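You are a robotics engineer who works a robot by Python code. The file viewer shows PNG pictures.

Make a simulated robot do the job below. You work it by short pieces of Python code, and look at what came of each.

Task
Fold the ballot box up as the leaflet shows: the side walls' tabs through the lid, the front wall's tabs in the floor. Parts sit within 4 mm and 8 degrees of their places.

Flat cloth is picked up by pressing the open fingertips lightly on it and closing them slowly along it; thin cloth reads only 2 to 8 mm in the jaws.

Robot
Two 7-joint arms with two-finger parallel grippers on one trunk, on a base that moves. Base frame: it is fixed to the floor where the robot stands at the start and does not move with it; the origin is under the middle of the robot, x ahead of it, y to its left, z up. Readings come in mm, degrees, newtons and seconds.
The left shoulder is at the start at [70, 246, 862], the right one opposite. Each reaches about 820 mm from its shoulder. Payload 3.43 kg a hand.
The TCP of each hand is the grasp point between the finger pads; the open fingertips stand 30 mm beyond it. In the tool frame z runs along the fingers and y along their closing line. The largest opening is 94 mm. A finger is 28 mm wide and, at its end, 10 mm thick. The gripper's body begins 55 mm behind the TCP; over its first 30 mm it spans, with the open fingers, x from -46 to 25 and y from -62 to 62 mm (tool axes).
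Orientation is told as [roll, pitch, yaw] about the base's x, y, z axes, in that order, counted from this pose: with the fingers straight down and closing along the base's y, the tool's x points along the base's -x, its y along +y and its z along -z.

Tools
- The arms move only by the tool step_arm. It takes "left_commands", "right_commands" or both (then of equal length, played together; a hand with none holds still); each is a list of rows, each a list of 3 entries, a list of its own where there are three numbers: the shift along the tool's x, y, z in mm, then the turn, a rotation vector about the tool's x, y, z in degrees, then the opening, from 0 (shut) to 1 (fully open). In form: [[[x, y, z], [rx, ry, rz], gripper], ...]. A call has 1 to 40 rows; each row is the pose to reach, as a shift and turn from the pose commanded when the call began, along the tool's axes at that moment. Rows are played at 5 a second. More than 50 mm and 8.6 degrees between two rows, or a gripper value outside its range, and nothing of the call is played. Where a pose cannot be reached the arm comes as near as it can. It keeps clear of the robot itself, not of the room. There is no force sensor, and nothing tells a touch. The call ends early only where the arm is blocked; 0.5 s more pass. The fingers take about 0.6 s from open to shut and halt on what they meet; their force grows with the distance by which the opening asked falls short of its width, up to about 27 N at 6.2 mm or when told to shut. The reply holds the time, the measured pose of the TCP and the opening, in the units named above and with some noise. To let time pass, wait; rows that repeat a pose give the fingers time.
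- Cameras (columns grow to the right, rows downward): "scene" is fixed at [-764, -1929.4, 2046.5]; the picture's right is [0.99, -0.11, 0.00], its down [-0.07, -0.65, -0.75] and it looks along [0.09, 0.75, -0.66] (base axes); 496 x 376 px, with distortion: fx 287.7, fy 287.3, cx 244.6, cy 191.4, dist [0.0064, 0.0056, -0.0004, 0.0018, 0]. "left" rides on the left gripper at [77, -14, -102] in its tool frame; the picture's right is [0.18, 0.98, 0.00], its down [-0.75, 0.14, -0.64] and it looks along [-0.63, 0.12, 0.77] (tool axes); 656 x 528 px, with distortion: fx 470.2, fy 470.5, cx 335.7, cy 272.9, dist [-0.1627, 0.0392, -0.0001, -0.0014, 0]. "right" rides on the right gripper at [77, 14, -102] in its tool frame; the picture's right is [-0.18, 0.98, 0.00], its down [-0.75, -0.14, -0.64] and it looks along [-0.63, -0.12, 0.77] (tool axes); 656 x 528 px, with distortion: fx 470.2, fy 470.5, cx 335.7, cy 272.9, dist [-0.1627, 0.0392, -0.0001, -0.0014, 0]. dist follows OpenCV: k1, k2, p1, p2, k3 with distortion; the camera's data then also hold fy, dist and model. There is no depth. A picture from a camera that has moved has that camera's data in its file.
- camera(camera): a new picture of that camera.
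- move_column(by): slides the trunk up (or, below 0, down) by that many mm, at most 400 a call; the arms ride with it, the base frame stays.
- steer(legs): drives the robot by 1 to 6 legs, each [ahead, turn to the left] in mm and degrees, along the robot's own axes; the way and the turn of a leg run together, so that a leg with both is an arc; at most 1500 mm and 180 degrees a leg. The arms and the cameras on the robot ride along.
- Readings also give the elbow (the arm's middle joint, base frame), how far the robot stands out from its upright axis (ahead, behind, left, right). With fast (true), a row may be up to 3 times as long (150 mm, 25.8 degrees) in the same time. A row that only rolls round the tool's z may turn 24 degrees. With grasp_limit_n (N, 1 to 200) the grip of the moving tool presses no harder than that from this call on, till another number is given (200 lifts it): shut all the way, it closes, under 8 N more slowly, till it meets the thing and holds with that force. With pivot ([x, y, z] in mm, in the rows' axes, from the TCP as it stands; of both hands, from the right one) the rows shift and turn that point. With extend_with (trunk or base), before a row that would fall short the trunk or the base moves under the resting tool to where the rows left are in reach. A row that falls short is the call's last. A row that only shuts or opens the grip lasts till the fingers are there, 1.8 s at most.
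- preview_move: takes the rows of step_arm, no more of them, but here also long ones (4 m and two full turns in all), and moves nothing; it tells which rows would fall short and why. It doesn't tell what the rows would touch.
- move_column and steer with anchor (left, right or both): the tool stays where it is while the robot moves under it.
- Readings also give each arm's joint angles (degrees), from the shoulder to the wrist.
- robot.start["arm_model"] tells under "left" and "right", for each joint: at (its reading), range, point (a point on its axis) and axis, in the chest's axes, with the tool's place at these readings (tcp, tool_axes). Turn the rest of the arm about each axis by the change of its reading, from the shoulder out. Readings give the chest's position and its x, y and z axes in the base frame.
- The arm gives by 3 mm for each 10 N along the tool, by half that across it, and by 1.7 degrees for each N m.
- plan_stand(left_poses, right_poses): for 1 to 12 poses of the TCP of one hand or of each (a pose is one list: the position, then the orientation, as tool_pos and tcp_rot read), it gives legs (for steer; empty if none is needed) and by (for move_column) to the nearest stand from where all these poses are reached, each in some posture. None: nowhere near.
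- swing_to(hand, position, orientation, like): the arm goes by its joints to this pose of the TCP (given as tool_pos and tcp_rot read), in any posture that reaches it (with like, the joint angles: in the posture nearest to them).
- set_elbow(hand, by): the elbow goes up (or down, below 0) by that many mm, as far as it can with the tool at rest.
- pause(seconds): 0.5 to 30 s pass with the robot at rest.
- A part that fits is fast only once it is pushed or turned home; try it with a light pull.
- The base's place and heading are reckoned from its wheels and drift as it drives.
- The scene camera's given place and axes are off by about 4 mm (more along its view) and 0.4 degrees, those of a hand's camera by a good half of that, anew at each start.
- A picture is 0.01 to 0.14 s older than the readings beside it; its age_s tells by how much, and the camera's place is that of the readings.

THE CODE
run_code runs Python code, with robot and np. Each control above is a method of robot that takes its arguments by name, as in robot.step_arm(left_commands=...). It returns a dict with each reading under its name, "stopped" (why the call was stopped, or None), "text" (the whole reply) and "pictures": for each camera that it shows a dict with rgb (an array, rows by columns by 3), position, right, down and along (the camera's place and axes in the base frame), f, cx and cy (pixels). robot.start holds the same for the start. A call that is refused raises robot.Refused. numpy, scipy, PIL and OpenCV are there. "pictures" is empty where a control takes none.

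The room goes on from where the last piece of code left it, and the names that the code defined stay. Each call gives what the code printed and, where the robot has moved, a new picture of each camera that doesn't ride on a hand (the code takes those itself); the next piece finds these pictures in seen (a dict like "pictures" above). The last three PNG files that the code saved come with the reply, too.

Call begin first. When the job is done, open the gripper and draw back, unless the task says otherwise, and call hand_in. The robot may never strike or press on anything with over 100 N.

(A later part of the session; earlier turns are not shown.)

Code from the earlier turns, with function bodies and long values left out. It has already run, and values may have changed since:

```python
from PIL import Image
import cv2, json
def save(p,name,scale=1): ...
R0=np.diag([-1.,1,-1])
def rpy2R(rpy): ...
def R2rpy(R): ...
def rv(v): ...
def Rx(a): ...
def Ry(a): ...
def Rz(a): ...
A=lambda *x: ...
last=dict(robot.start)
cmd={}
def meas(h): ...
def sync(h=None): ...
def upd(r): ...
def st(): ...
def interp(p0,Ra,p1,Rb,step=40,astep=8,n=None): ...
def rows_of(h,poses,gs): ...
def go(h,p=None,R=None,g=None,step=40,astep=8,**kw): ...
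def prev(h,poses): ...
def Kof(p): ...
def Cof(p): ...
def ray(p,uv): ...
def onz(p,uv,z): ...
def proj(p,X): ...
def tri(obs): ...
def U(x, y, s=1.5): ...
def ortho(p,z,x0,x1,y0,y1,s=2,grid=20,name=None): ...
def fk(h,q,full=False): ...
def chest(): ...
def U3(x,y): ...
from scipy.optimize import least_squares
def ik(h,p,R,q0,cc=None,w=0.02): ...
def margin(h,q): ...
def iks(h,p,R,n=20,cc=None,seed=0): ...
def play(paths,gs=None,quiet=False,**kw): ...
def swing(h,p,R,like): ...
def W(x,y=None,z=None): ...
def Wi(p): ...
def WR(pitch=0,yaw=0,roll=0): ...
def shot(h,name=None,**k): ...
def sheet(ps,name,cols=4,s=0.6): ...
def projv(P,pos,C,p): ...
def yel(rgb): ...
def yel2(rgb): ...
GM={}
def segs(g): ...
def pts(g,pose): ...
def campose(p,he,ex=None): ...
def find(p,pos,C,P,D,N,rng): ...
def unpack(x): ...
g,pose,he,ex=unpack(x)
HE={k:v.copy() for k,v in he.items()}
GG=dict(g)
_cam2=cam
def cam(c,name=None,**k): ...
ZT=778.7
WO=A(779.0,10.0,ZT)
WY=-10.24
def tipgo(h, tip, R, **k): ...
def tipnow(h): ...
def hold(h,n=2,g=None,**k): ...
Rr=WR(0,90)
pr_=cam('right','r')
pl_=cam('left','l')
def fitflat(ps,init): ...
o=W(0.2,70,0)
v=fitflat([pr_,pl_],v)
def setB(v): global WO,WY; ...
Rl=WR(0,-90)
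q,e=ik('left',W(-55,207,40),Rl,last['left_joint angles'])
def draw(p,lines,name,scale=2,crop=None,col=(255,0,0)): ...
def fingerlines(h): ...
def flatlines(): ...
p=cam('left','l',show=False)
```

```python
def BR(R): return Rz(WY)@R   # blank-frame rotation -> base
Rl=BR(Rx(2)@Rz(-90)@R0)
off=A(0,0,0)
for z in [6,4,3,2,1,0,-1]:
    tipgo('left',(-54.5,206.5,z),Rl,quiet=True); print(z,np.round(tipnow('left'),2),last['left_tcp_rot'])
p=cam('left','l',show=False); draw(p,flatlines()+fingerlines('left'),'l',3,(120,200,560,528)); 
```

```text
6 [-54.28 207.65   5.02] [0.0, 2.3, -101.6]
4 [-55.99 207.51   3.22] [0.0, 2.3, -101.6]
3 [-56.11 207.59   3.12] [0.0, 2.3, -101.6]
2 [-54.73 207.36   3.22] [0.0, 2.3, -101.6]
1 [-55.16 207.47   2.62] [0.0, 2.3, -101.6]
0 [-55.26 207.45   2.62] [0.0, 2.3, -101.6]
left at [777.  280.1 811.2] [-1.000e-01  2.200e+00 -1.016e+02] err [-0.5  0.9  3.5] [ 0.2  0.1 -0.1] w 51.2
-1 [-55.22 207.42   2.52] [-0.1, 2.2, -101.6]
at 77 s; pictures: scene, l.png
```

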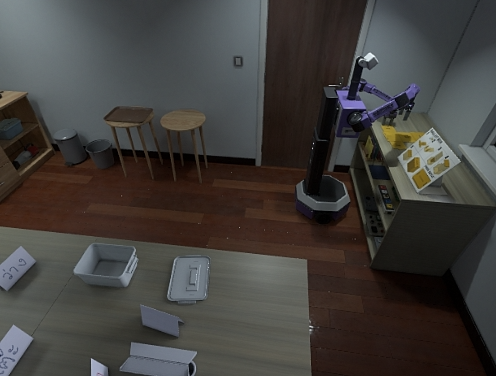

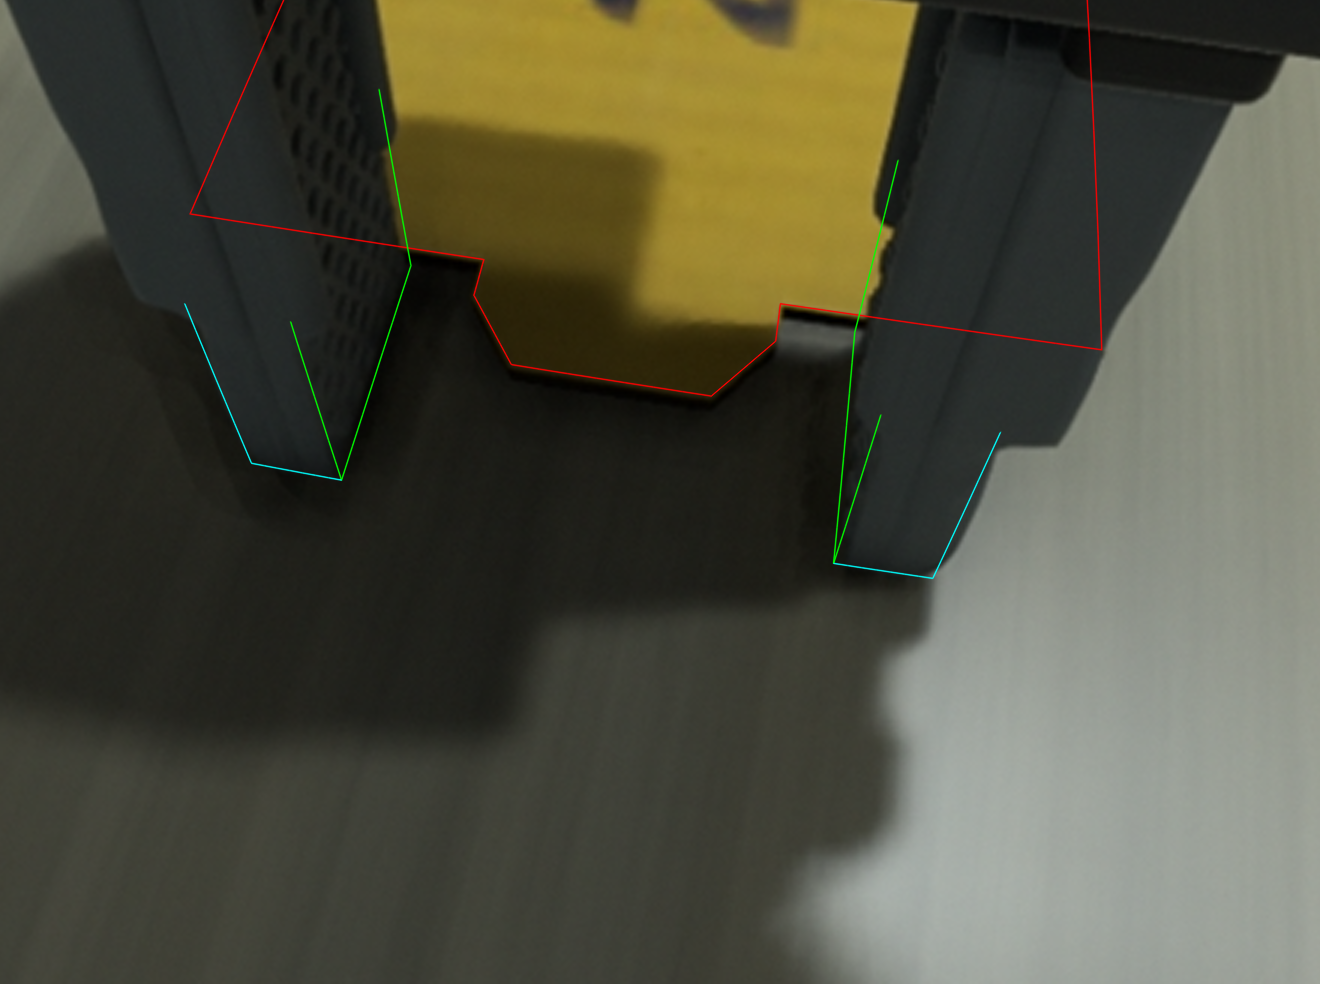

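```python
tipgo('left',(-54.5,206.5,6),Rl,quiet=True)
tipgo('left',(-54.5,213,6),Rl,quiet=True)
for z in [4,3,2,1,0,-1]:
    tipgo('left',(-54.5,213,z),Rl,quiet=True); print(z,np.round(tipnow('left'),2),last['left_tcp_rot'])
```

```text
4 [-55.6  214.12   4.32] [0.0, 2.3, -101.6]
3 [-56.13 214.22   3.92] [0.0, 2.3, -101.6]
2 [-55.27 213.98   3.32] [0.0, 2.3, -101.6]
1 [-55.23 213.79   3.12] [0.0, 2.3, -101.6]
left at [778.3 286.2 811.8] [   0.     2.3 -101.6] err [-0.5  0.7  3.1] [ 0.3 -0.1 -0.1] w 51.5
0 [-55.11 213.71   3.12] [0.0, 2.3, -101.6]
left at [778.3 286.3 811.7] [-1.000e-01  2.200e+00 -1.016e+02] err [-0.5  0.8  4. ] [ 0.2  0.1 -0.1] w 51.2
-1 [-55.18 213.76   3.02] [-0.1, 2.2, -101.6]
at 81 s; pictures: scene
```

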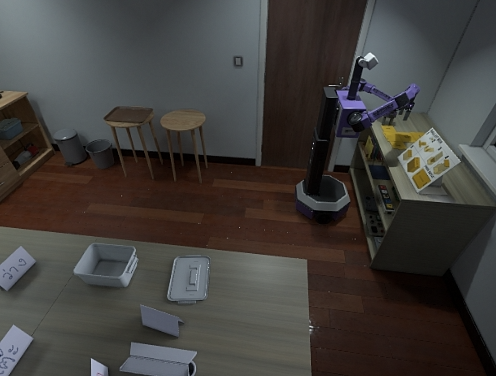

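```python
tipgo('left',(-54.5,213,5),Rl,quiet=True)
tipgo('left',(-54.5,206,5),Rl,quiet=True)
tipgo('left',(-54.5,206,2),Rl,quiet=True); print(tipnow('left'))
Rr=BR(Rx(12)@Rz(90)@R0)
tipgo('right',(-45,-45,60),Rr,g=0.6,quiet=True)
tipgo('right',(-45,-45,12),Rr,step=20,quiet=True)
tipgo('right',(-45,-45,4.5),Rr,step=4); print(tipnow('right'))
hold('left',6,g=0.0,grasp_limit_n=10); print(tipnow('left'),last['left_grip_width'])
p=cam('left','l',show=False); draw(p,flatlines(),'l',3,(120,200,560,528)); cam('right','r'); st()
```

```text
[-55.51063202 205.66816874   2.52416815]
right at [735.2  26.6 815.3] [ -0.4 -12.1  78.4] err [-0.2  0.8  2.8] [ 0.  -0.4 -0.1] w 55.9
[-45.18578456 -44.17941976   7.26721773]
[-54.93398952 208.04951067   2.02252344] 33.4
left [777.2 280.7 810.7] [   0.3    2.2 -101.5] w 33.4 J [96.9, 59.2, 72.2, 102.6, -62.6, -94.5, -19.0] elb [554.7, 517.2, 1073.6]
right [735.3  26.7 815.2] [ -0.3 -11.8  78.3] w 55.9 J [94.1, 15.8, 75.4, 84.1, -57.9, -77.9, -1.5] elb [521.1, -265.5, 1069.3]
t 91.0 base [227.9, 93.7, -10.9] chest [228.6, 91.7, 1060.0] stopped None
at 91 s; pictures: scene, l.png, r.png
```

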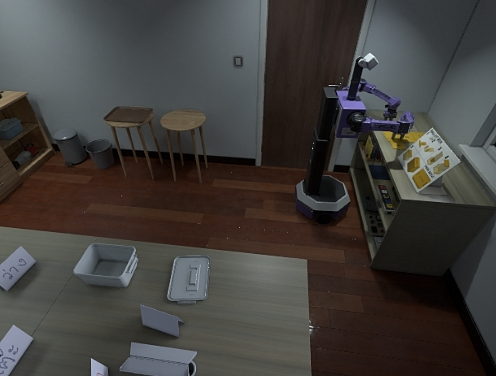

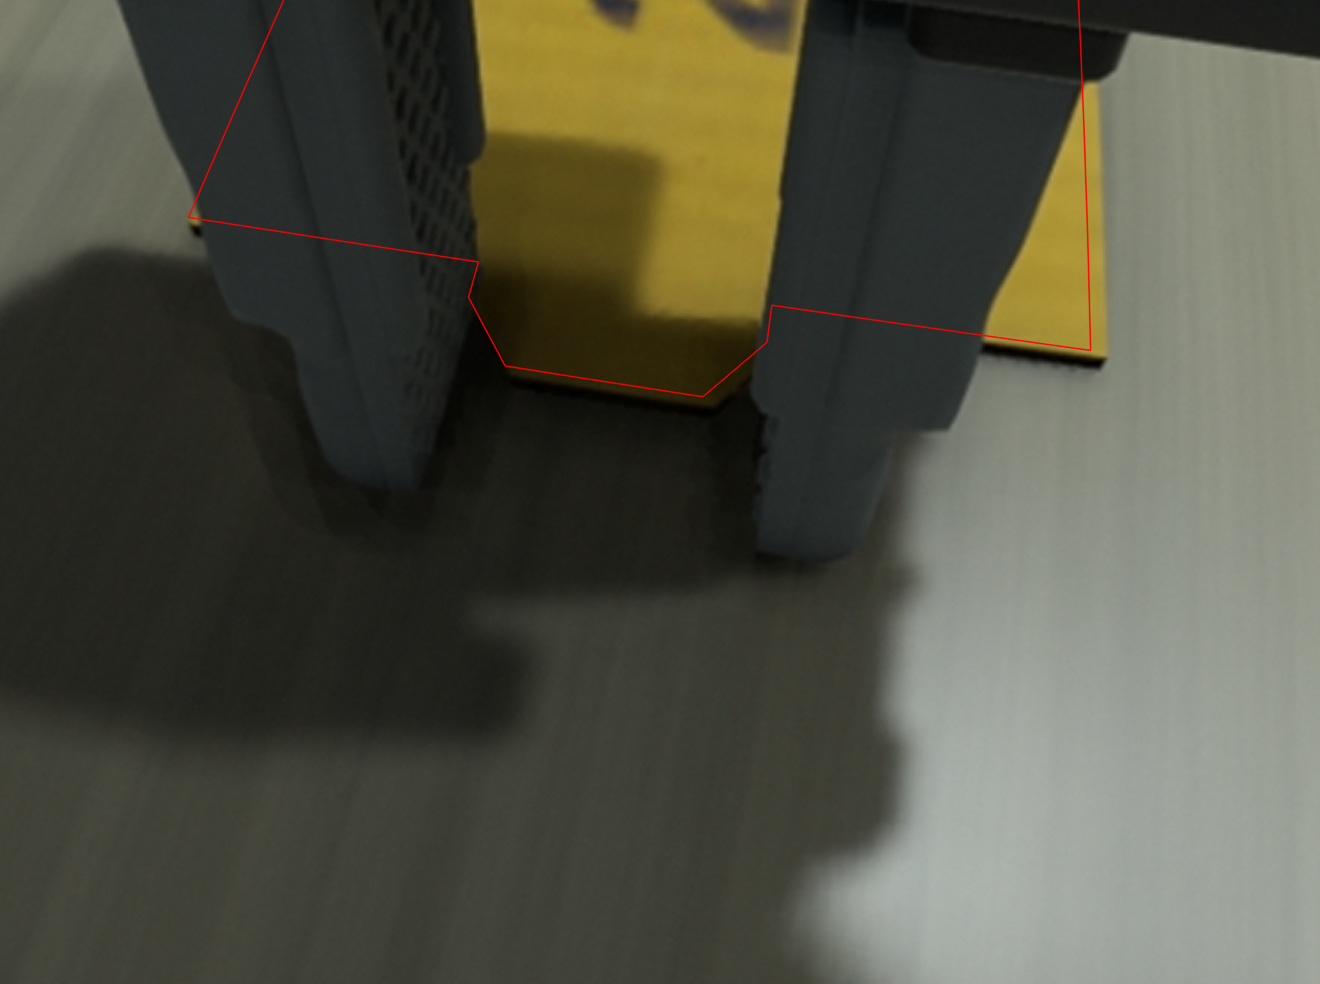

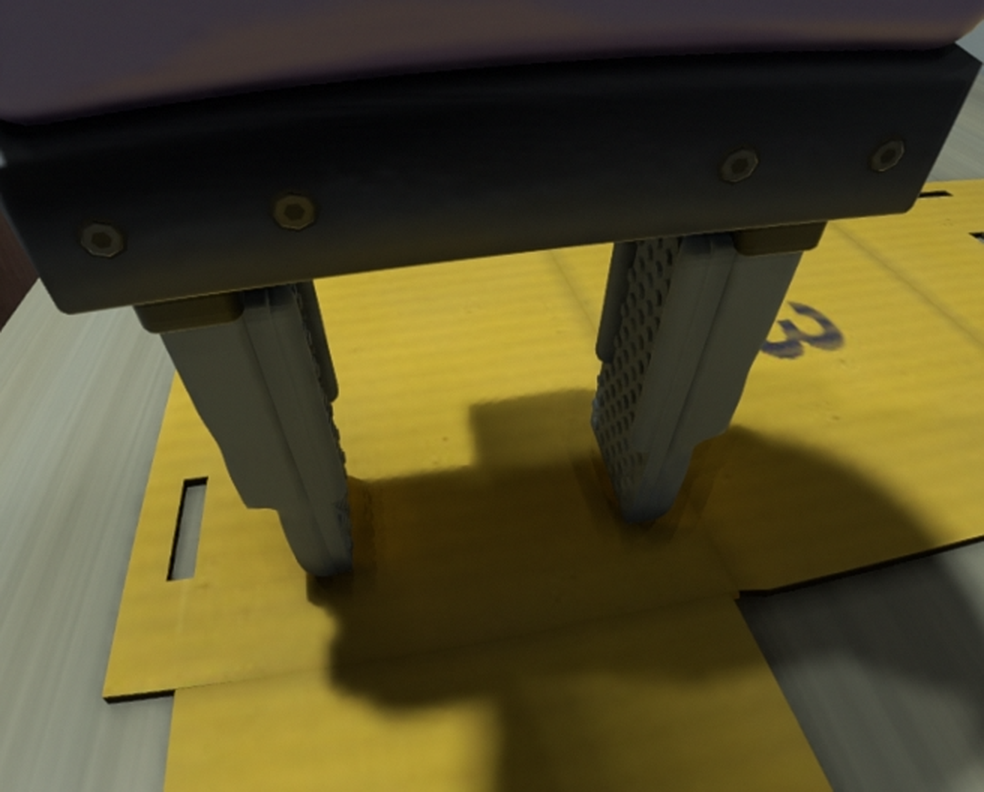

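```python
def arc(h,c,axis,ang,step=3,frac=1.0,pt=None):
    # rotate commanded pose about the line (c,axis) (blank frame); frac: how much the hand itself turns; pt: tool point that follows the arc
    p0,Ra=cmd[h]; c=W(c); ax=Rz(WY)@A(axis); n=max(1,int(np.ceil(abs(ang)/step))); out=[]
    pt=A(0,0,0) if pt is None else A(pt)
    for i in range(1,n+1):
        a=ang*i/n; R=rv(ax*a*frac)@Ra; q=c+rv(ax*a)@(p0+Ra@pt-c); out.append((q-R@pt,R))
    return out
HS=80.25; HH=112.8; LL=110.2
play({'left':arc('left',(0,HS,2.5),(1,0,0),20,2)})
cam('left','l'); cam('right','r'); st()
```

```text
left at [773.1 263.6 851.6] [   0.5   22.4 -101.2] err [-0.8  2.2  0. ] [ 0.3 -0.5  0.2] w 33.4
left [773.1 263.6 851.6] [   0.5   22.4 -101.2] w 33.4 J [105.8, 47.1, 65.6, 103.4, -58.5, -114.0, 1.6] elb [587.2, 472.3, 1107.6]
right [735.3  26.9 815.1] [ -0.3 -11.9  78.3] w 55.9 J [94.1, 15.8, 75.4, 84.1, -58.0, -77.8, -1.4] elb [521.1, -265.5, 1069.3]
t 93.4 base [227.9, 93.7, -10.9] chest [228.7, 91.7, 1060.1] stopped None
at 93 s; pictures: scene, l.png, r.png
```

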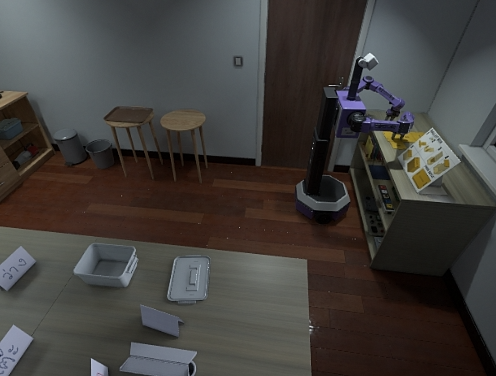

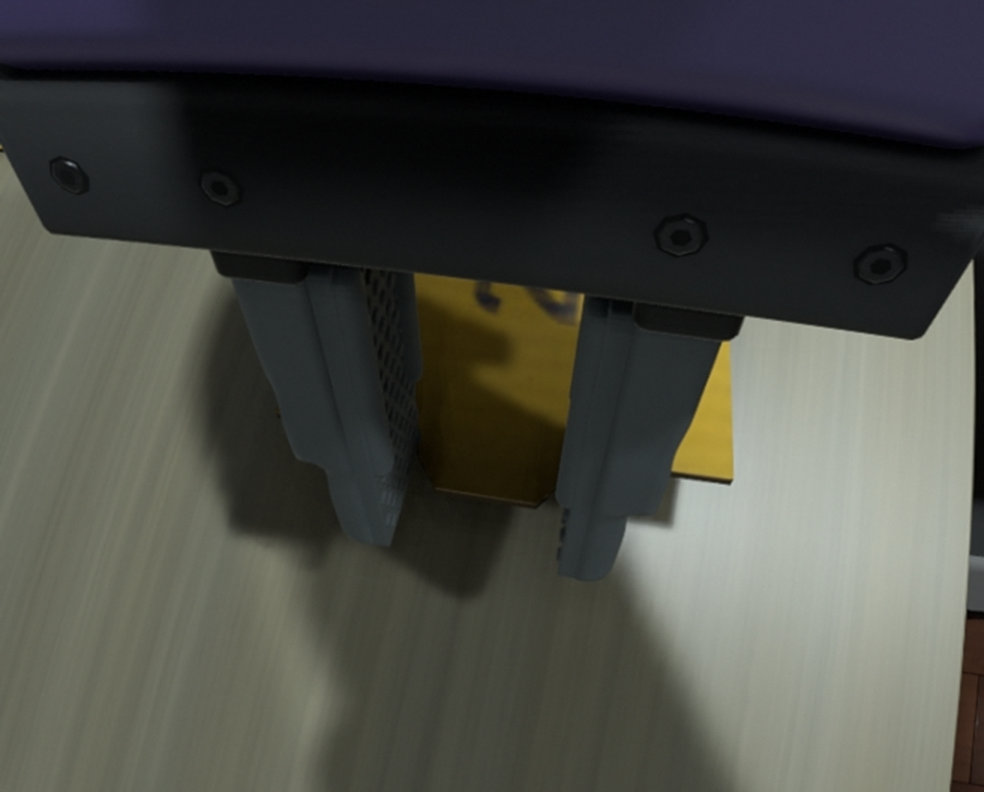

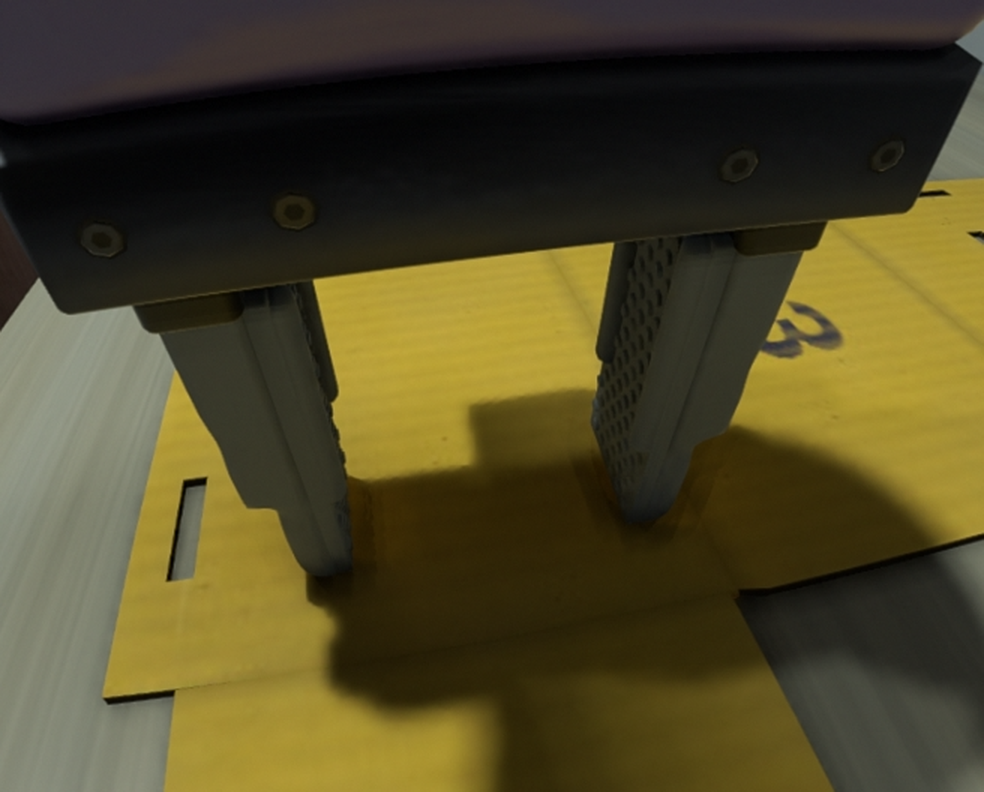

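```python
play({'left':arc('left',(0,HS,2.5),(1,0,0),25,2,frac=0.7,pt=(-12,0,30))})
p1=cam('left','l0',show=False); print(last['left_grip_width'])
hold('left',4,g=0.6)
p2=cam('left','l1',show=False)
# full 3D model
def Tm(R,t): M=np.eye(4); M[:3,:3]=R; M[:3,3]=t; return M
def rotabout(axis,c,a): R=rv(A(axis)*a); return Tm(R,A(c)-R@A(c))
def mir(o): return o+[(x,-y) for x,y in o[::-1]]
def rect(x0,x1,y0,y1): return [(x0,y0),(x1,y0),(x1,y1),(x0,y1)]
TC=-55.1
side=[(-108.4,HS),(-108.4,191.7),(TC-17.1,191.7),(TC-17.1,196.6),(TC-11,204.6),(TC+11,204.6),(TC+17.1,196.6),(TC+17.1,191.7),(-1.8,191.7),(-1.8,HS)]
PAN={'floor':[rect(-122.3,0,-80.3,80.3),rect(-113.1,-107.3,25,55),rect(-113.1,-107.3,-55,-25)],
 'L':[side],'R':[[(x,-y) for x,y in side]],
 'back':[rect(0,HH,-81.7,81.7)],
 'lid':[rect(HH-1.4,HH+LL+1.4,-92.3,92.3),rect(149.7,186,77.3,83.2),rect(149.7,186,-83.2,-77.3),rect(164.2,172,-45,45)],
 'front':[mir([(HH+LL,81.7),(334.6,81.7),(334.6,55),(337.5,55),(337.5,25),(334.6,25)])]}
ang=dict(L=0,R=0,back=0,lid=0,front=0)
def frames(ang,base=None):
    B=Tm(Rz(WY),WO) if base is None else base
    F={'floor':B,'L':B@rotabout((1,0,0),(0,HS,1.5),ang['L']),'R':B@rotabout((-1,0,0),(0,-HS,1.5),ang['R'])}
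    F['back']=B@rotabout((0,-1,0),(0,0,1.5),ang['back']); F['lid']=F['back']@rotabout((0,-1,0),(HH,0,1.5),ang['lid']); F['front']=F['lid']@rotabout((0,-1,0),(HH+LL,0,1.5),ang['front'])
    return F
def lines(ang,p=None,base=None,only=None):
    F=frames(ang,base); out=[]
    for k,polys in PAN.items():
        if only and k not in only: continue
        z=3.
        if p is not None and (np.linalg.inv(F[k])@np.append(p['position'],1))[2]<1.5: z=0.
        for o in polys: out.append([(F[k]@A(x,y,z,1))[:3] for x,y in o+o[:1]])
    return out
ang['L']=45
sheet([draw(p,lines(ang,p),None,1.5) for p in (p1,p2)],'a',2,1)
```

```text
left at [765.1 227.6 891.5] [   0.4   39.8 -101.3] err [-1.6  1.3 -0.3] [ 0.2 -0.4 -0. ] w 33.4
33.4
at 98 s; pictures: scene, a.png
```

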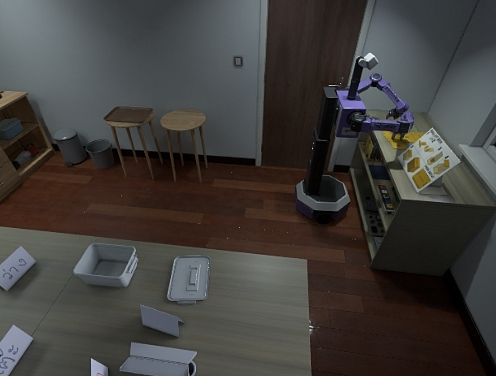

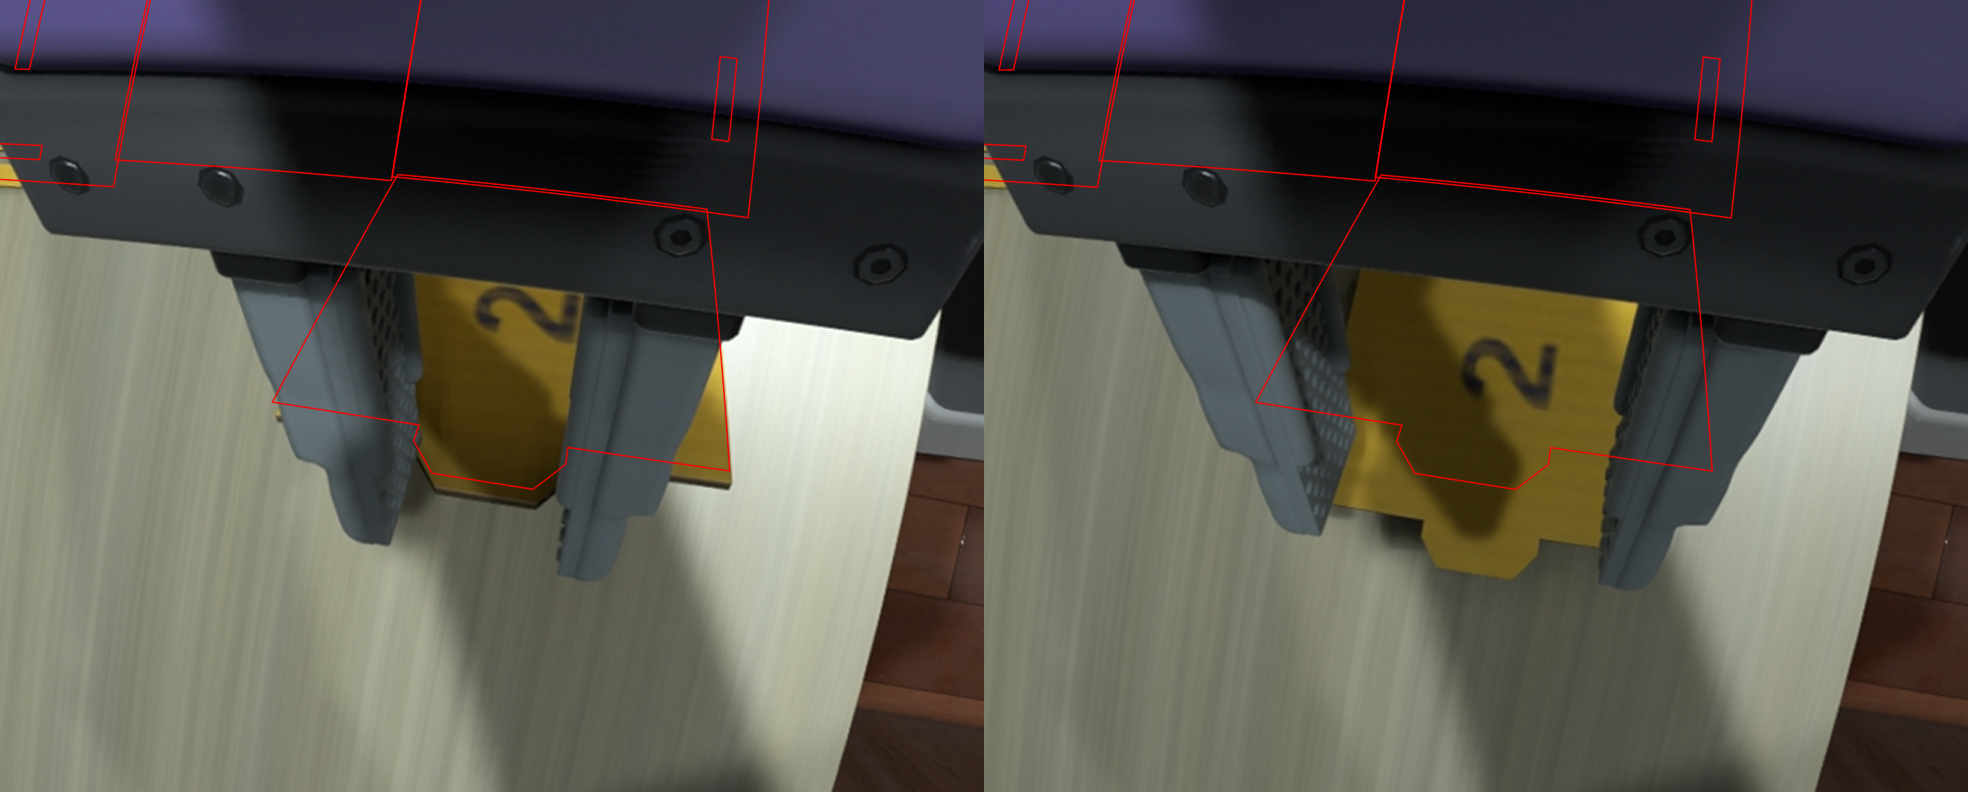

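```python
def fitang(p,key,pairs,a0):
    def res(v):
        a=dict(ang); a[key]=v[0]; F=frames(a)[key]
        return np.concatenate([projv((F@A(*P,1))[None,:3],p['position'],Cof(p),p)[0]-A(uv) for P,uv in pairs])
    s=least_squares(res,[a0]); print(key,np.round(s.x,1),np.round(s.fun,1)); return s.x[0]
fitang(p1,'L',[((TC+11,204.6,3),U(436,489)),((TC-11,204.6,3),U(536,504)),((-108.4,191.7,3),U(731,484))],45)
fitang(p2,'L',[((TC+11,204.6,3),U(452,567)),((TC-11,204.6,3),U(528,579)),((TC-17.1,191.7,3),U(555,539))],25)
upd(robot.pause(seconds=3)); p3=cam('left','l2',show=False)
ang['L']=22
sheet([draw(p,lines(ang,p),None,1.5) for p in (p2,p3)],'a',2,1)
```

```text
L [42.5] [2.4 1.2 3.3 0.6 4.9 0.5]
L [13.2] [-0.6  5.1  2.   4.9  2.2  4.7]
at 101 s; pictures: scene, a.png
```

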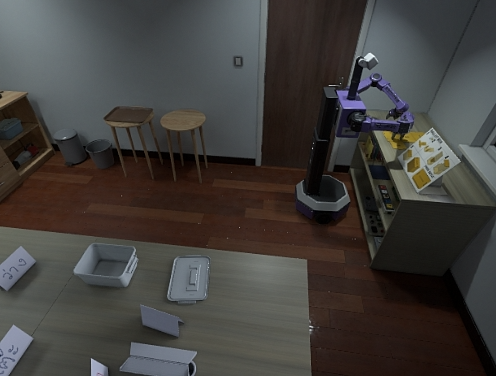

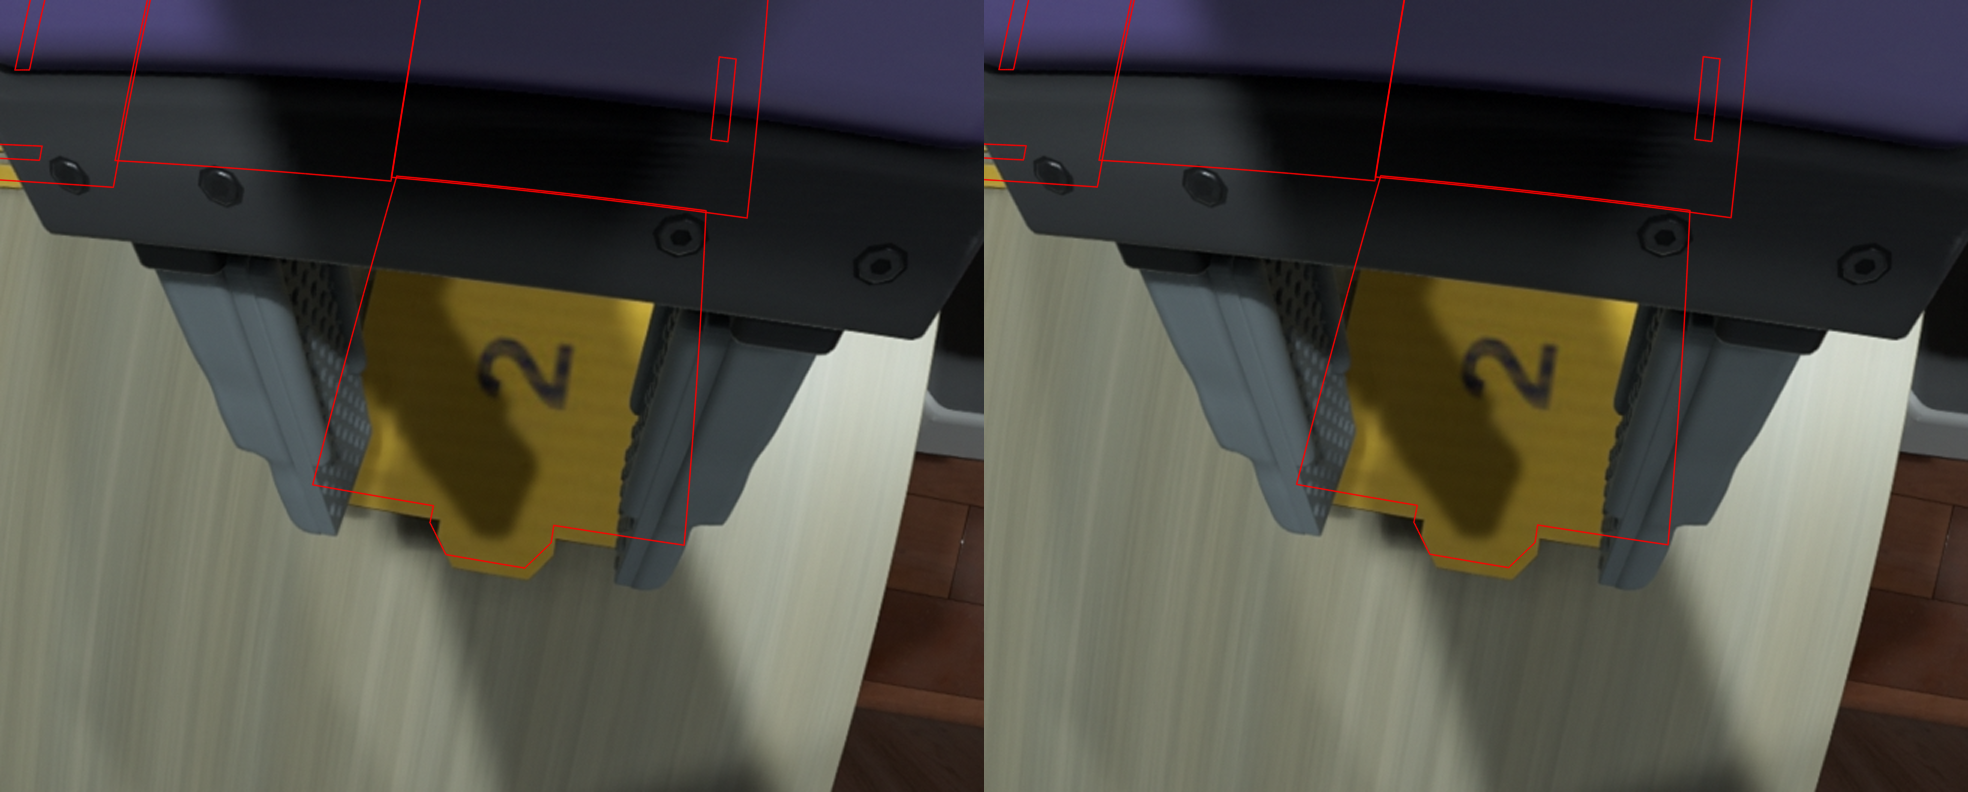

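```python
from matplotlib.path import Path as MPath
```

```text
Traceback (most recent call last):
  File "code23", line 2, in <module>
    from matplotlib.path import Path as MPath
ModuleNotFoundError: No module named 'matplotlib'
at 101 s; pictures: none, as the robot has not moved
```

```python
def inpoly(xy,o):
    o=np.array(o); x,y=xy[:,0],xy[:,1]; ins=np.zeros(len(xy),bool)
    for i in range(len(o)):
        (x0,y0),(x1,y1)=o[i],o[(i+1)%len(o)]
        if y0!=y1: ins^=((y0>y)!=(y1>y))&(x<(x1-x0)*(y-y0)/(y1-y0)+x0)
    return ins
def inpan(k,xy):
    m=inpoly(xy,PAN[k][0])
    for o in PAN[k][1:]: m&=~inpoly(xy,o)
    return m
def mksamples():
    SM={}
    for k,polys in PAN.items():
        out=[]
        for o in polys:
            for i in range(len(o)):
                a_,b_=A(o[i]),A(o[(i+1)%len(o)]); L=np.linalg.norm(b_-a_)
                if L<4: continue
                d=(b_-a_)/L; n=A(-d[1],d[0])
                if inpan(k,((a_+b_)/2+n*0.5)[None])[0]: n=-n
                for t in (np.linspace(2.5,L-2.5,max(2,int(L/4))) if L>7 else [L/2]):
                    P=a_+d*t
                    # skip hinge lines
                    if (abs(abs(P[1])-HS)<0.3 and -108.4<P[0]<0 and k in('floor','L','R')) or (abs(d[1])>0.9 and abs(P[1])<82 and min(abs(P[0]),abs(P[0]-HH),abs(P[0]-HH-LL))<1.6 and k not in 'LR'): continue
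                    out.append([*P,*d,*n])
        SM[k]=np.array(out)
    return SM
SM=mksamples()
BODY={}
for h in ['left','right']:
    m=GM[h].copy(); m[:]=0
    pts_=[(0,0),(0,160),(35,163),(300,195),(612,232),(655,190),(655,0)] if h=='left' else [(0,0),(0,195),(42,215),(300,182),(610,150),(655,140),(655,0)]
    cv2.fillPoly(m,[np.array([(655-x,527-y) for x,y in pts_],'i4')],1); BODY[h]=m
def gmask(p):
    h=p['hand']; m=BODY[h].copy(); w=p['w']/2; tp,tR=p['tp'],p['tR']
    for s in (1,-1):
        for box in ([(x,s*y,z) for x in(-15,15) for y,z in[(w-1,32),(w+11,32),(w-1,-55),(w+11,-55)]],[(x,s*y,z) for x in(-17,17) for y,z in[(w-1,3),(w+19,3),(w-1,-55),(w+27,-55)]]):
            Xc=(np.array([tp+tR@A(b) for b in box])-p['position'])@Cof(p); n=Xc[:,:2]/Xc[:,2:]; r2=np.minimum((n**2).sum(1,keepdims=True),1.2); n=n*(1+p['dist'][0]*r2+p['dist'][1]*r2*r2)
            cv2.fillConvexPoly(m,cv2.convexHull((n*p['f']+A(p['cx'],p['cy'])).astype('i4')),1)
    return cv2.dilate(m,np.ones((5,5)))
_cam3=cam
def cam(c,name=None,**k):
    p=_cam3(c,name,**k)
    if c!='scene': p['tp'],p['tR']=meas(c); p['w']=last[c+'_grip_width']
    return p
def model_pts(p,ang,base,zs=None):
    F=frames(ang,base); Ps=[];Ds=[];Ns=[];ks=[]; zo={}
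    for k,S in SM.items():
        z=zs[k] if zs else (0. if (np.linalg.inv(F[k])@np.append(p['position'],1))[2]<1.5 else 3.); zo[k]=z
        R=F[k][:3,:3]; o=np.zeros((len(S),1))
        Ps.append(np.hstack([S[:,:2],o+z])@R.T+F[k][:3,3]); Ds.append(np.hstack([S[:,2:4],o])@R.T); Ns.append(np.hstack([S[:,4:6],o])@R.T); ks+=[k]*len(S)
    return np.vstack(Ps),np.vstack(Ds),np.vstack(Ns),np.array(ks),zo,F
def visible(p,P,ks,F):
    vis=np.ones(len(P),bool)
    for k in PAN:
        Mi=np.linalg.inv(F[k]); c=(Mi@np.append(p['position'],1))[:3]; Q=P@Mi[:3,:3].T+Mi[:3,3]
        if abs(c[2]-1.5)/np.linalg.norm(Q[ks==k]-c,axis=1).mean()<0.1: vis&=ks!=k
        for z in (0,3):
            t=(z-c[2])/(Q[:,2]-c[2]+1e-9); X=c+(Q-c)*t[:,None]
            vis&=~((t>0)&(t<0.995)&inpan(k,X[:,:2])&(ks!=k))
    return vis
def baseT(b): return Tm(Rz(b[2])@Rx(b[4])@Ry(b[5]),A(b[0],b[1],b[3]))
def fit3(ps,free,b0=None,a0=None,rngs=(14,8,4,3),fb=(0,1,2),verbose=True,use=None):
    a=dict(a0 or ang); b=A(WO[0],WO[1],WY,WO[2],0,0) if b0 is None else A(b0).copy(); fb=list(fb)
    x=np.concatenate([b[fb],[a[k] for k in free]]); x0=x.copy()
    def un(x):
        bb=b.copy(); bb[fb]=x[:len(fb)]; aa=dict(a); aa.update(zip(free,map(float,x[len(fb):]))); return bb,aa
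    for rng in rngs:
        bb,aa=un(x); obs=[]
        for p in ps:
            P,D,N,ks,zo,F=model_pts(p,aa,baseT(bb)); sv=GM[p['hand']]; GM[p['hand']]=gmask(p)
            ok,q,n=find(p,p['position'],Cof(p),P,D,N,rng); GM[p['hand']]=sv
            ok&=visible(p,P,ks,F)
            if use: ok&=np.isin(ks,use)
            obs.append((ok,q,n,zo,ks))
        def res(x):
            bb,aa=un(x); r=[((projv(model_pts(p,aa,baseT(bb),zo)[0][ok],p['position'],Cof(p),p)-q[ok])*n[ok]).sum(1) for p,(ok,q,n,zo,ks) in zip(ps,obs)]
            return np.concatenate(r+[(x-x0)*0.03])
        s=least_squares(res,x,loss='cauchy',f_scale=max(0.5,rng/5)); x=s.x
    bb,aa=un(x)
    if verbose:
        kk=np.concatenate([o[4][o[0]] for o in obs]); f=s.fun[:len(kk)]
        print('base',np.round(bb,2),{k:round(aa[k],2) for k in free},{k:(int((kk==k).sum()),round(float(np.median(np.abs(f[kk==k]))),2)) for k in PAN if (kk==k).any()})
    return bb,aa
def show(ps,name,a=None,b=None,cols=2,scale=1.5,crop=(0,130,656,528)):
    sheet([draw(p,lines(a or ang,p,None if b is None else baseT(b)),None,scale,crop) for p in ps],name,min(cols,len(ps)),1)
def accept(b,a):
    global WO,WY
    WO=A(b[0],b[1],b[3]); WY=float(b[2]); ang.update(a)
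tipgo('left',(-70,190,130),BR(Rx(10)@Rz(-90)@R0),g=1.0,quiet=True)
tipgo('left',(-130,150,100),WR(-20,0),quiet=True); hold('left')
p=cam('left'); b,a=fit3([p],['L']); show([p],'a',a,b,scale=2)
```

```text
base [790.14  67.96 -11.51 778.7    0.     0.  ] {'L': 17.6} {'floor': (35, 0.14), 'L': (78, 0.12), 'back': (31, 0.1), 'lid': (51, 0.09)}
at 106 s; pictures: scene, a.png
```

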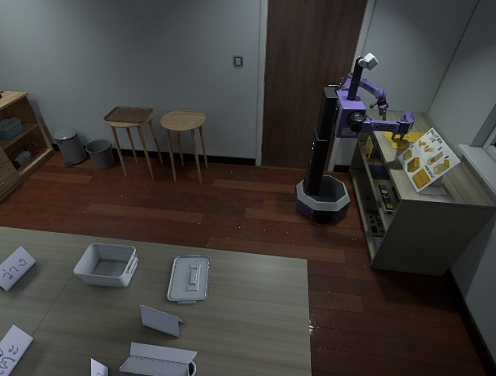

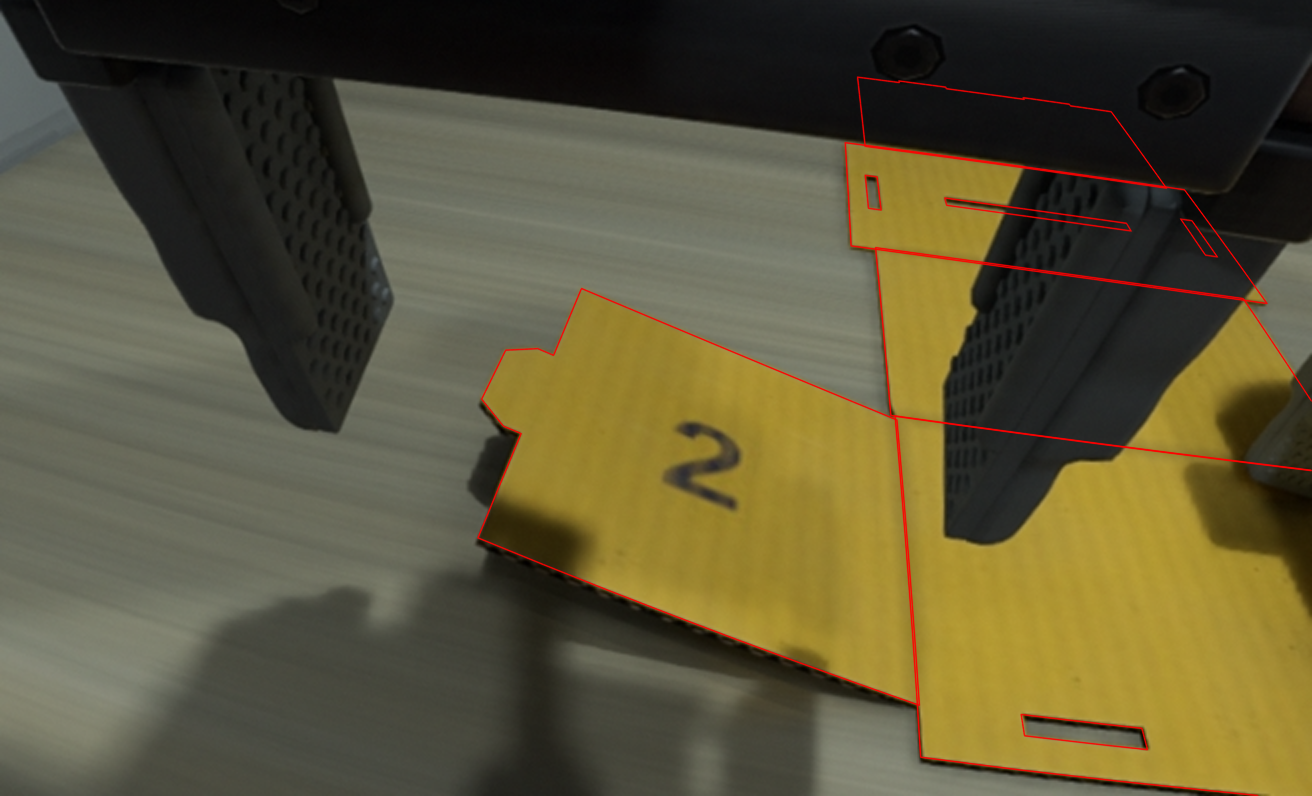

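```python
accept(b,a)
def sidepose(s,th,tilt=35,r=94.,x=TC,gap=0.):
    # s=+1 left wall, -1 right wall. returns TCP pose whose inner finger corner pushes the wall to th
    R=Rx(-s*tilt)@Rz(-s*90)@R0; t=np.radians(th); f=np.radians(90-tilt)
    e=A(np.cos(t),np.sin(t)); n=A(np.sin(t),-np.cos(t))
    if th<90-tilt: c=A(HS,1.5)+111.4*e+(1.5+gap)*n-(111.4-r)*A(np.cos(f),np.sin(f))
    else: c=A(HS,1.5)+r*e+(1.5+gap)*n
    R=BR(R); return W(x,s*c[0],c[1])-R@A(-14,0,31),R
def check(h,poses,q=None):
    q=A(last[h+'_joint angles']) if q is None else q; c,C=chest()
    for p,R in poses:
        q,e=ik(h,p,R,q); print(np.round(Wi(p)),np.round(q),'err',round(e,1),'mar',round(margin(h,q).min()),'elb',np.round(c+C@fk(h,q,True)[2][3]))
check('left',[sidepose(1,t) for t in (17,40,60,90,115)])
p,R=sidepose(1,17.6)
go('left',p+Rz(WY)@A(0,25,70),R,g=0.55,quiet=True)
go('left',p+Rz(WY)@A(0,25,2),R,step=20,quiet=True)
go('left',p+Rz(WY)@A(0,3,1),R,step=10)
p=cam('left'); show([p],'a',scale=2); st()
```

```text
[-55. 206.  36.] [ 86.  70.  80.  94. -35. -77. -56.] err 0.0 mar 50 elb [ 517.  554. 1047.]
[-55. 186.  75.] [ 90.  70.  82.  98. -35. -80. -49.] err 0.0 mar 46 elb [ 519.  553. 1057.]
[-55. 158. 100.] [ 93.  68.  82. 100. -35. -81. -43.] err 0.0 mar 44 elb [ 527.  547. 1063.]
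[-55. 111. 113.] [ 95.  63.  82. 103. -37. -77. -37.] err 0.0 mar 41 elb [ 544.  532. 1069.]
[-55.  71. 105.] [ 94.  58.  82. 103. -41. -73. -34.] err 0.0 mar 41 elb [ 561.  515. 1068.]
left at [777.5 285.3 816.2] [   0.2  -34.4 -101.9] err [-0.4  1.4 -0.4] [ 0.6 -0.3 -0.3] w 52.0
left [777.5 285.3 816.2] [   0.2  -34.4 -101.9] w 52.0 J [102.1, 68.4, 61.6, 94.4, -30.4, -73.4, -60.2] elb [519.9, 552.5, 1070.0]
right [735.2  26.8 815.2] [ -0.2 -11.9  78.3] w 56.0 J [93.9, 16.0, 76.1, 84.2, -57.9, -78.6, -1.2] elb [521.2, -268.9, 1070.0]
t 111.6 base [227.9, 93.7, -10.9] chest [226.9, 91.5, 1057.3] stopped None
at 112 s; pictures: scene, a.png
```

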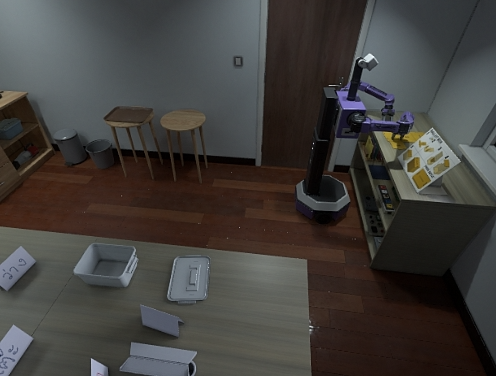

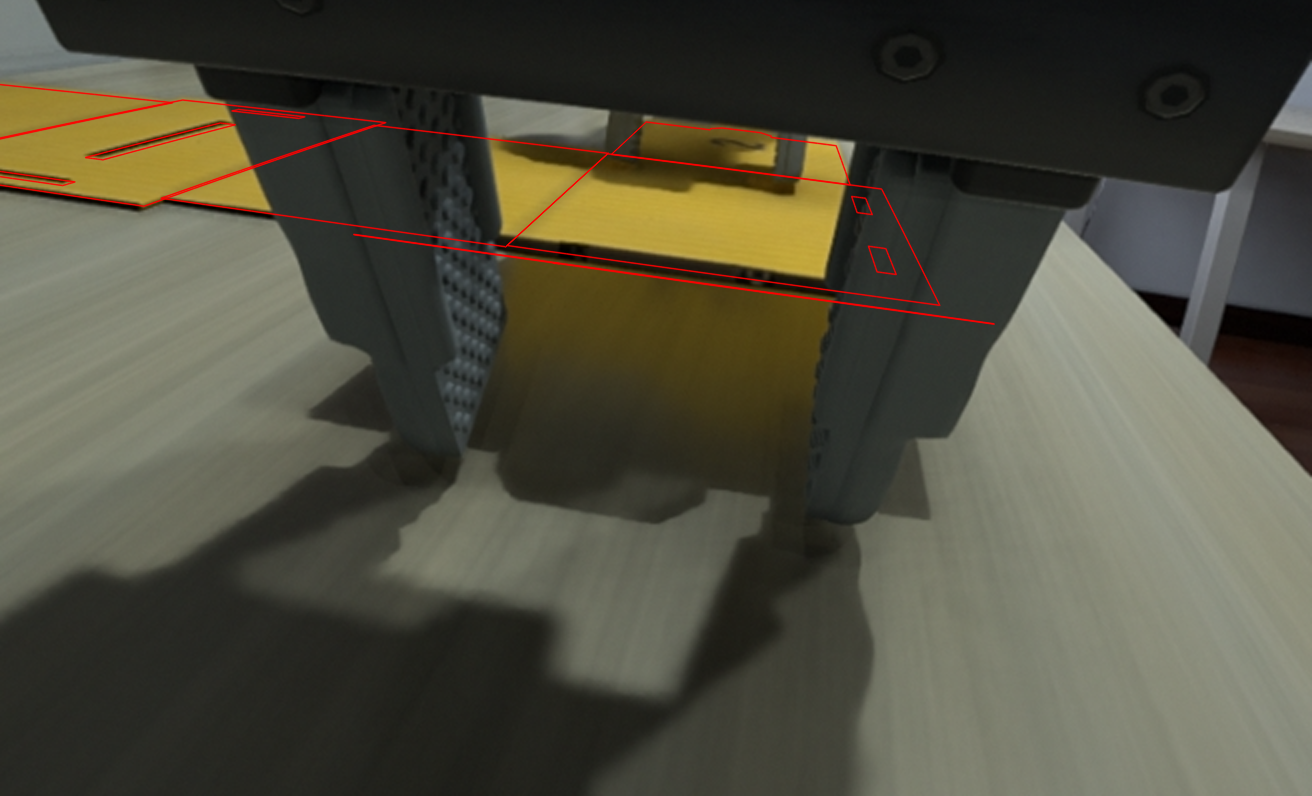

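```python
play({'left':[sidepose(1,t,gap=-2.5) for t in np.arange(17.6,66,2.5)]})
p=cam('left'); b,a=fit3([p],['L'],a0={**ang,'L':66},fb=()); show([p,cam('right')],'a',a,b)
```

```text
left at [763.7 224.6 883.4] [   0.4  -34.6 -101.8] err [-2.   0.5  0.2] [ 0.3 -0.4 -0.1] w 52.0
base [790.14  67.96 -11.51 778.7    0.     0.  ] {'L': 66.99} {'floor': (13, 0.7), 'L': (10, 0.37), 'back': (28, 0.34), 'lid': (83, 1.01), 'front': (14, 0.6)}
at 116 s; pictures: scene, a.png
```

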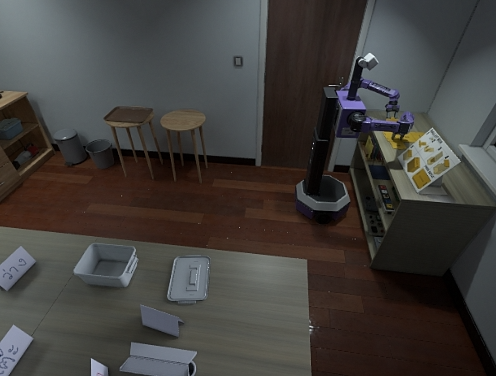

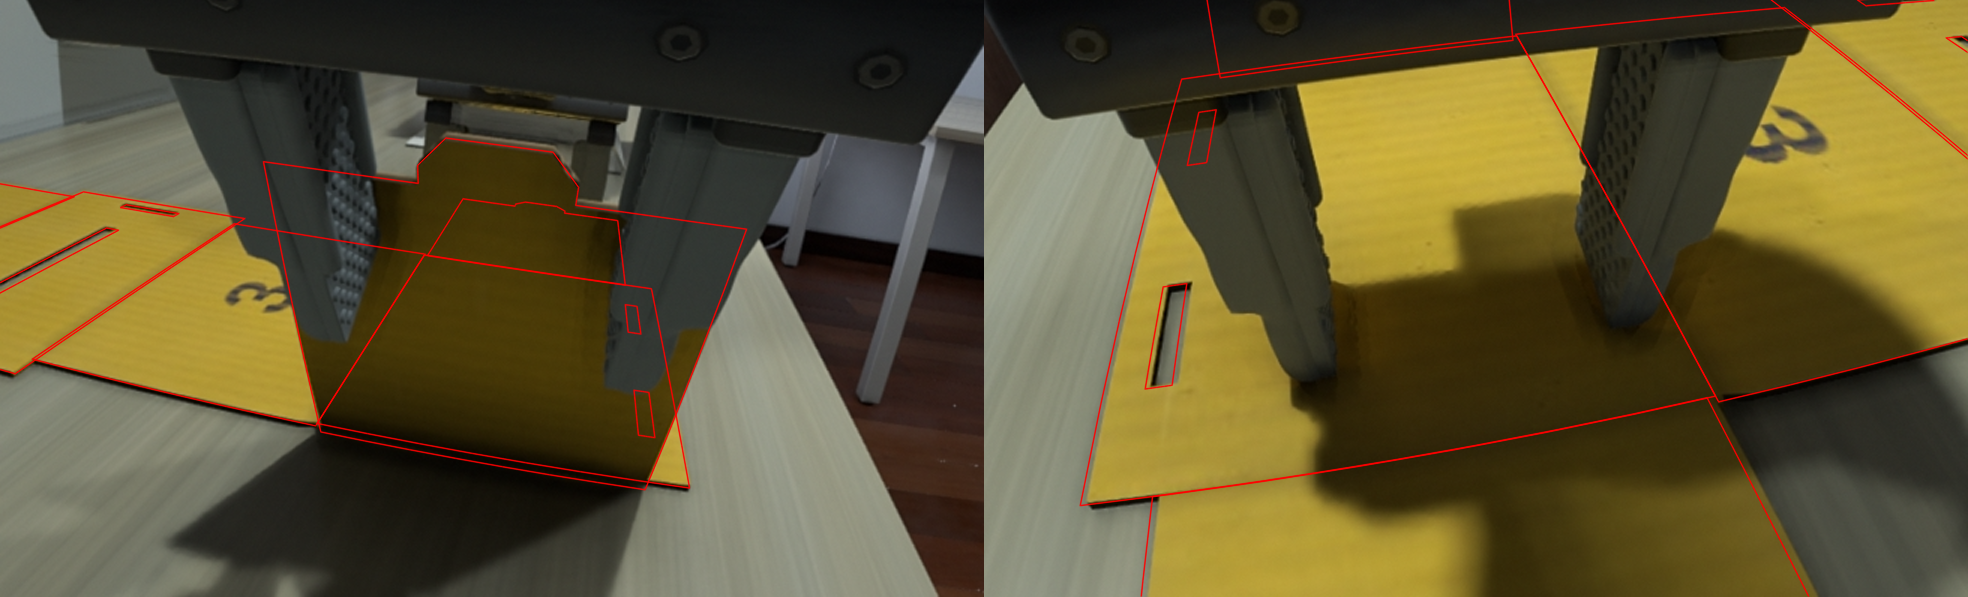

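```python
def rng_(a,b,s=2.5): return list(np.linspace(a,b,max(2,int(np.ceil(abs(b-a)/s))+1)))[1:]
play({'left':[sidepose(1,t) for t in rng_(66,110)]}); hold('left',2)
p1=cam('left'); b,a1=fit3([p1],['L'],a0={**ang,'L':110},fb=(0,1))
play({'left':[sidepose(1,t) for t in rng_(110,65,4)]}); hold('left',2)
p2=cam('left'); b,a=fit3([p2],['L'],a0={**ang,'L':85},fb=(0,1),rngs=(20,14,8,4,3))
sheet([draw(p1,lines(a1,p1),None,1.5),draw(p2,lines(a,p2),None,1.5)],'a',2,1)
```

```text
left at [750.2 155.9 885.8] [   0.3  -34.6 -101.9] err [-1.7 -0.2 -0.6] [ 0.3 -0.3 -0.2] w 52.0
base [788.82  66.62 -11.51 778.7    0.     0.  ] {'L': 108.13} {'floor': (7, 0.9), 'L': (29, 0.72), 'back': (20, 0.38), 'lid': (57, 0.15)}
left at [766.4 225.6 883.3] [   0.3  -34.7 -101.9] err [ 0.2 -0.9  1.2] [ 0.2 -0.3 -0.2] w 52.0
base [791.47  65.97 -11.51 778.7    0.     0.  ] {'L': 85.0} {'floor': (2, 0.33), 'back': (28, 0.19), 'lid': (73, 0.14), 'front': (14, 0.83)}
at 124 s; pictures: scene, a.png
```

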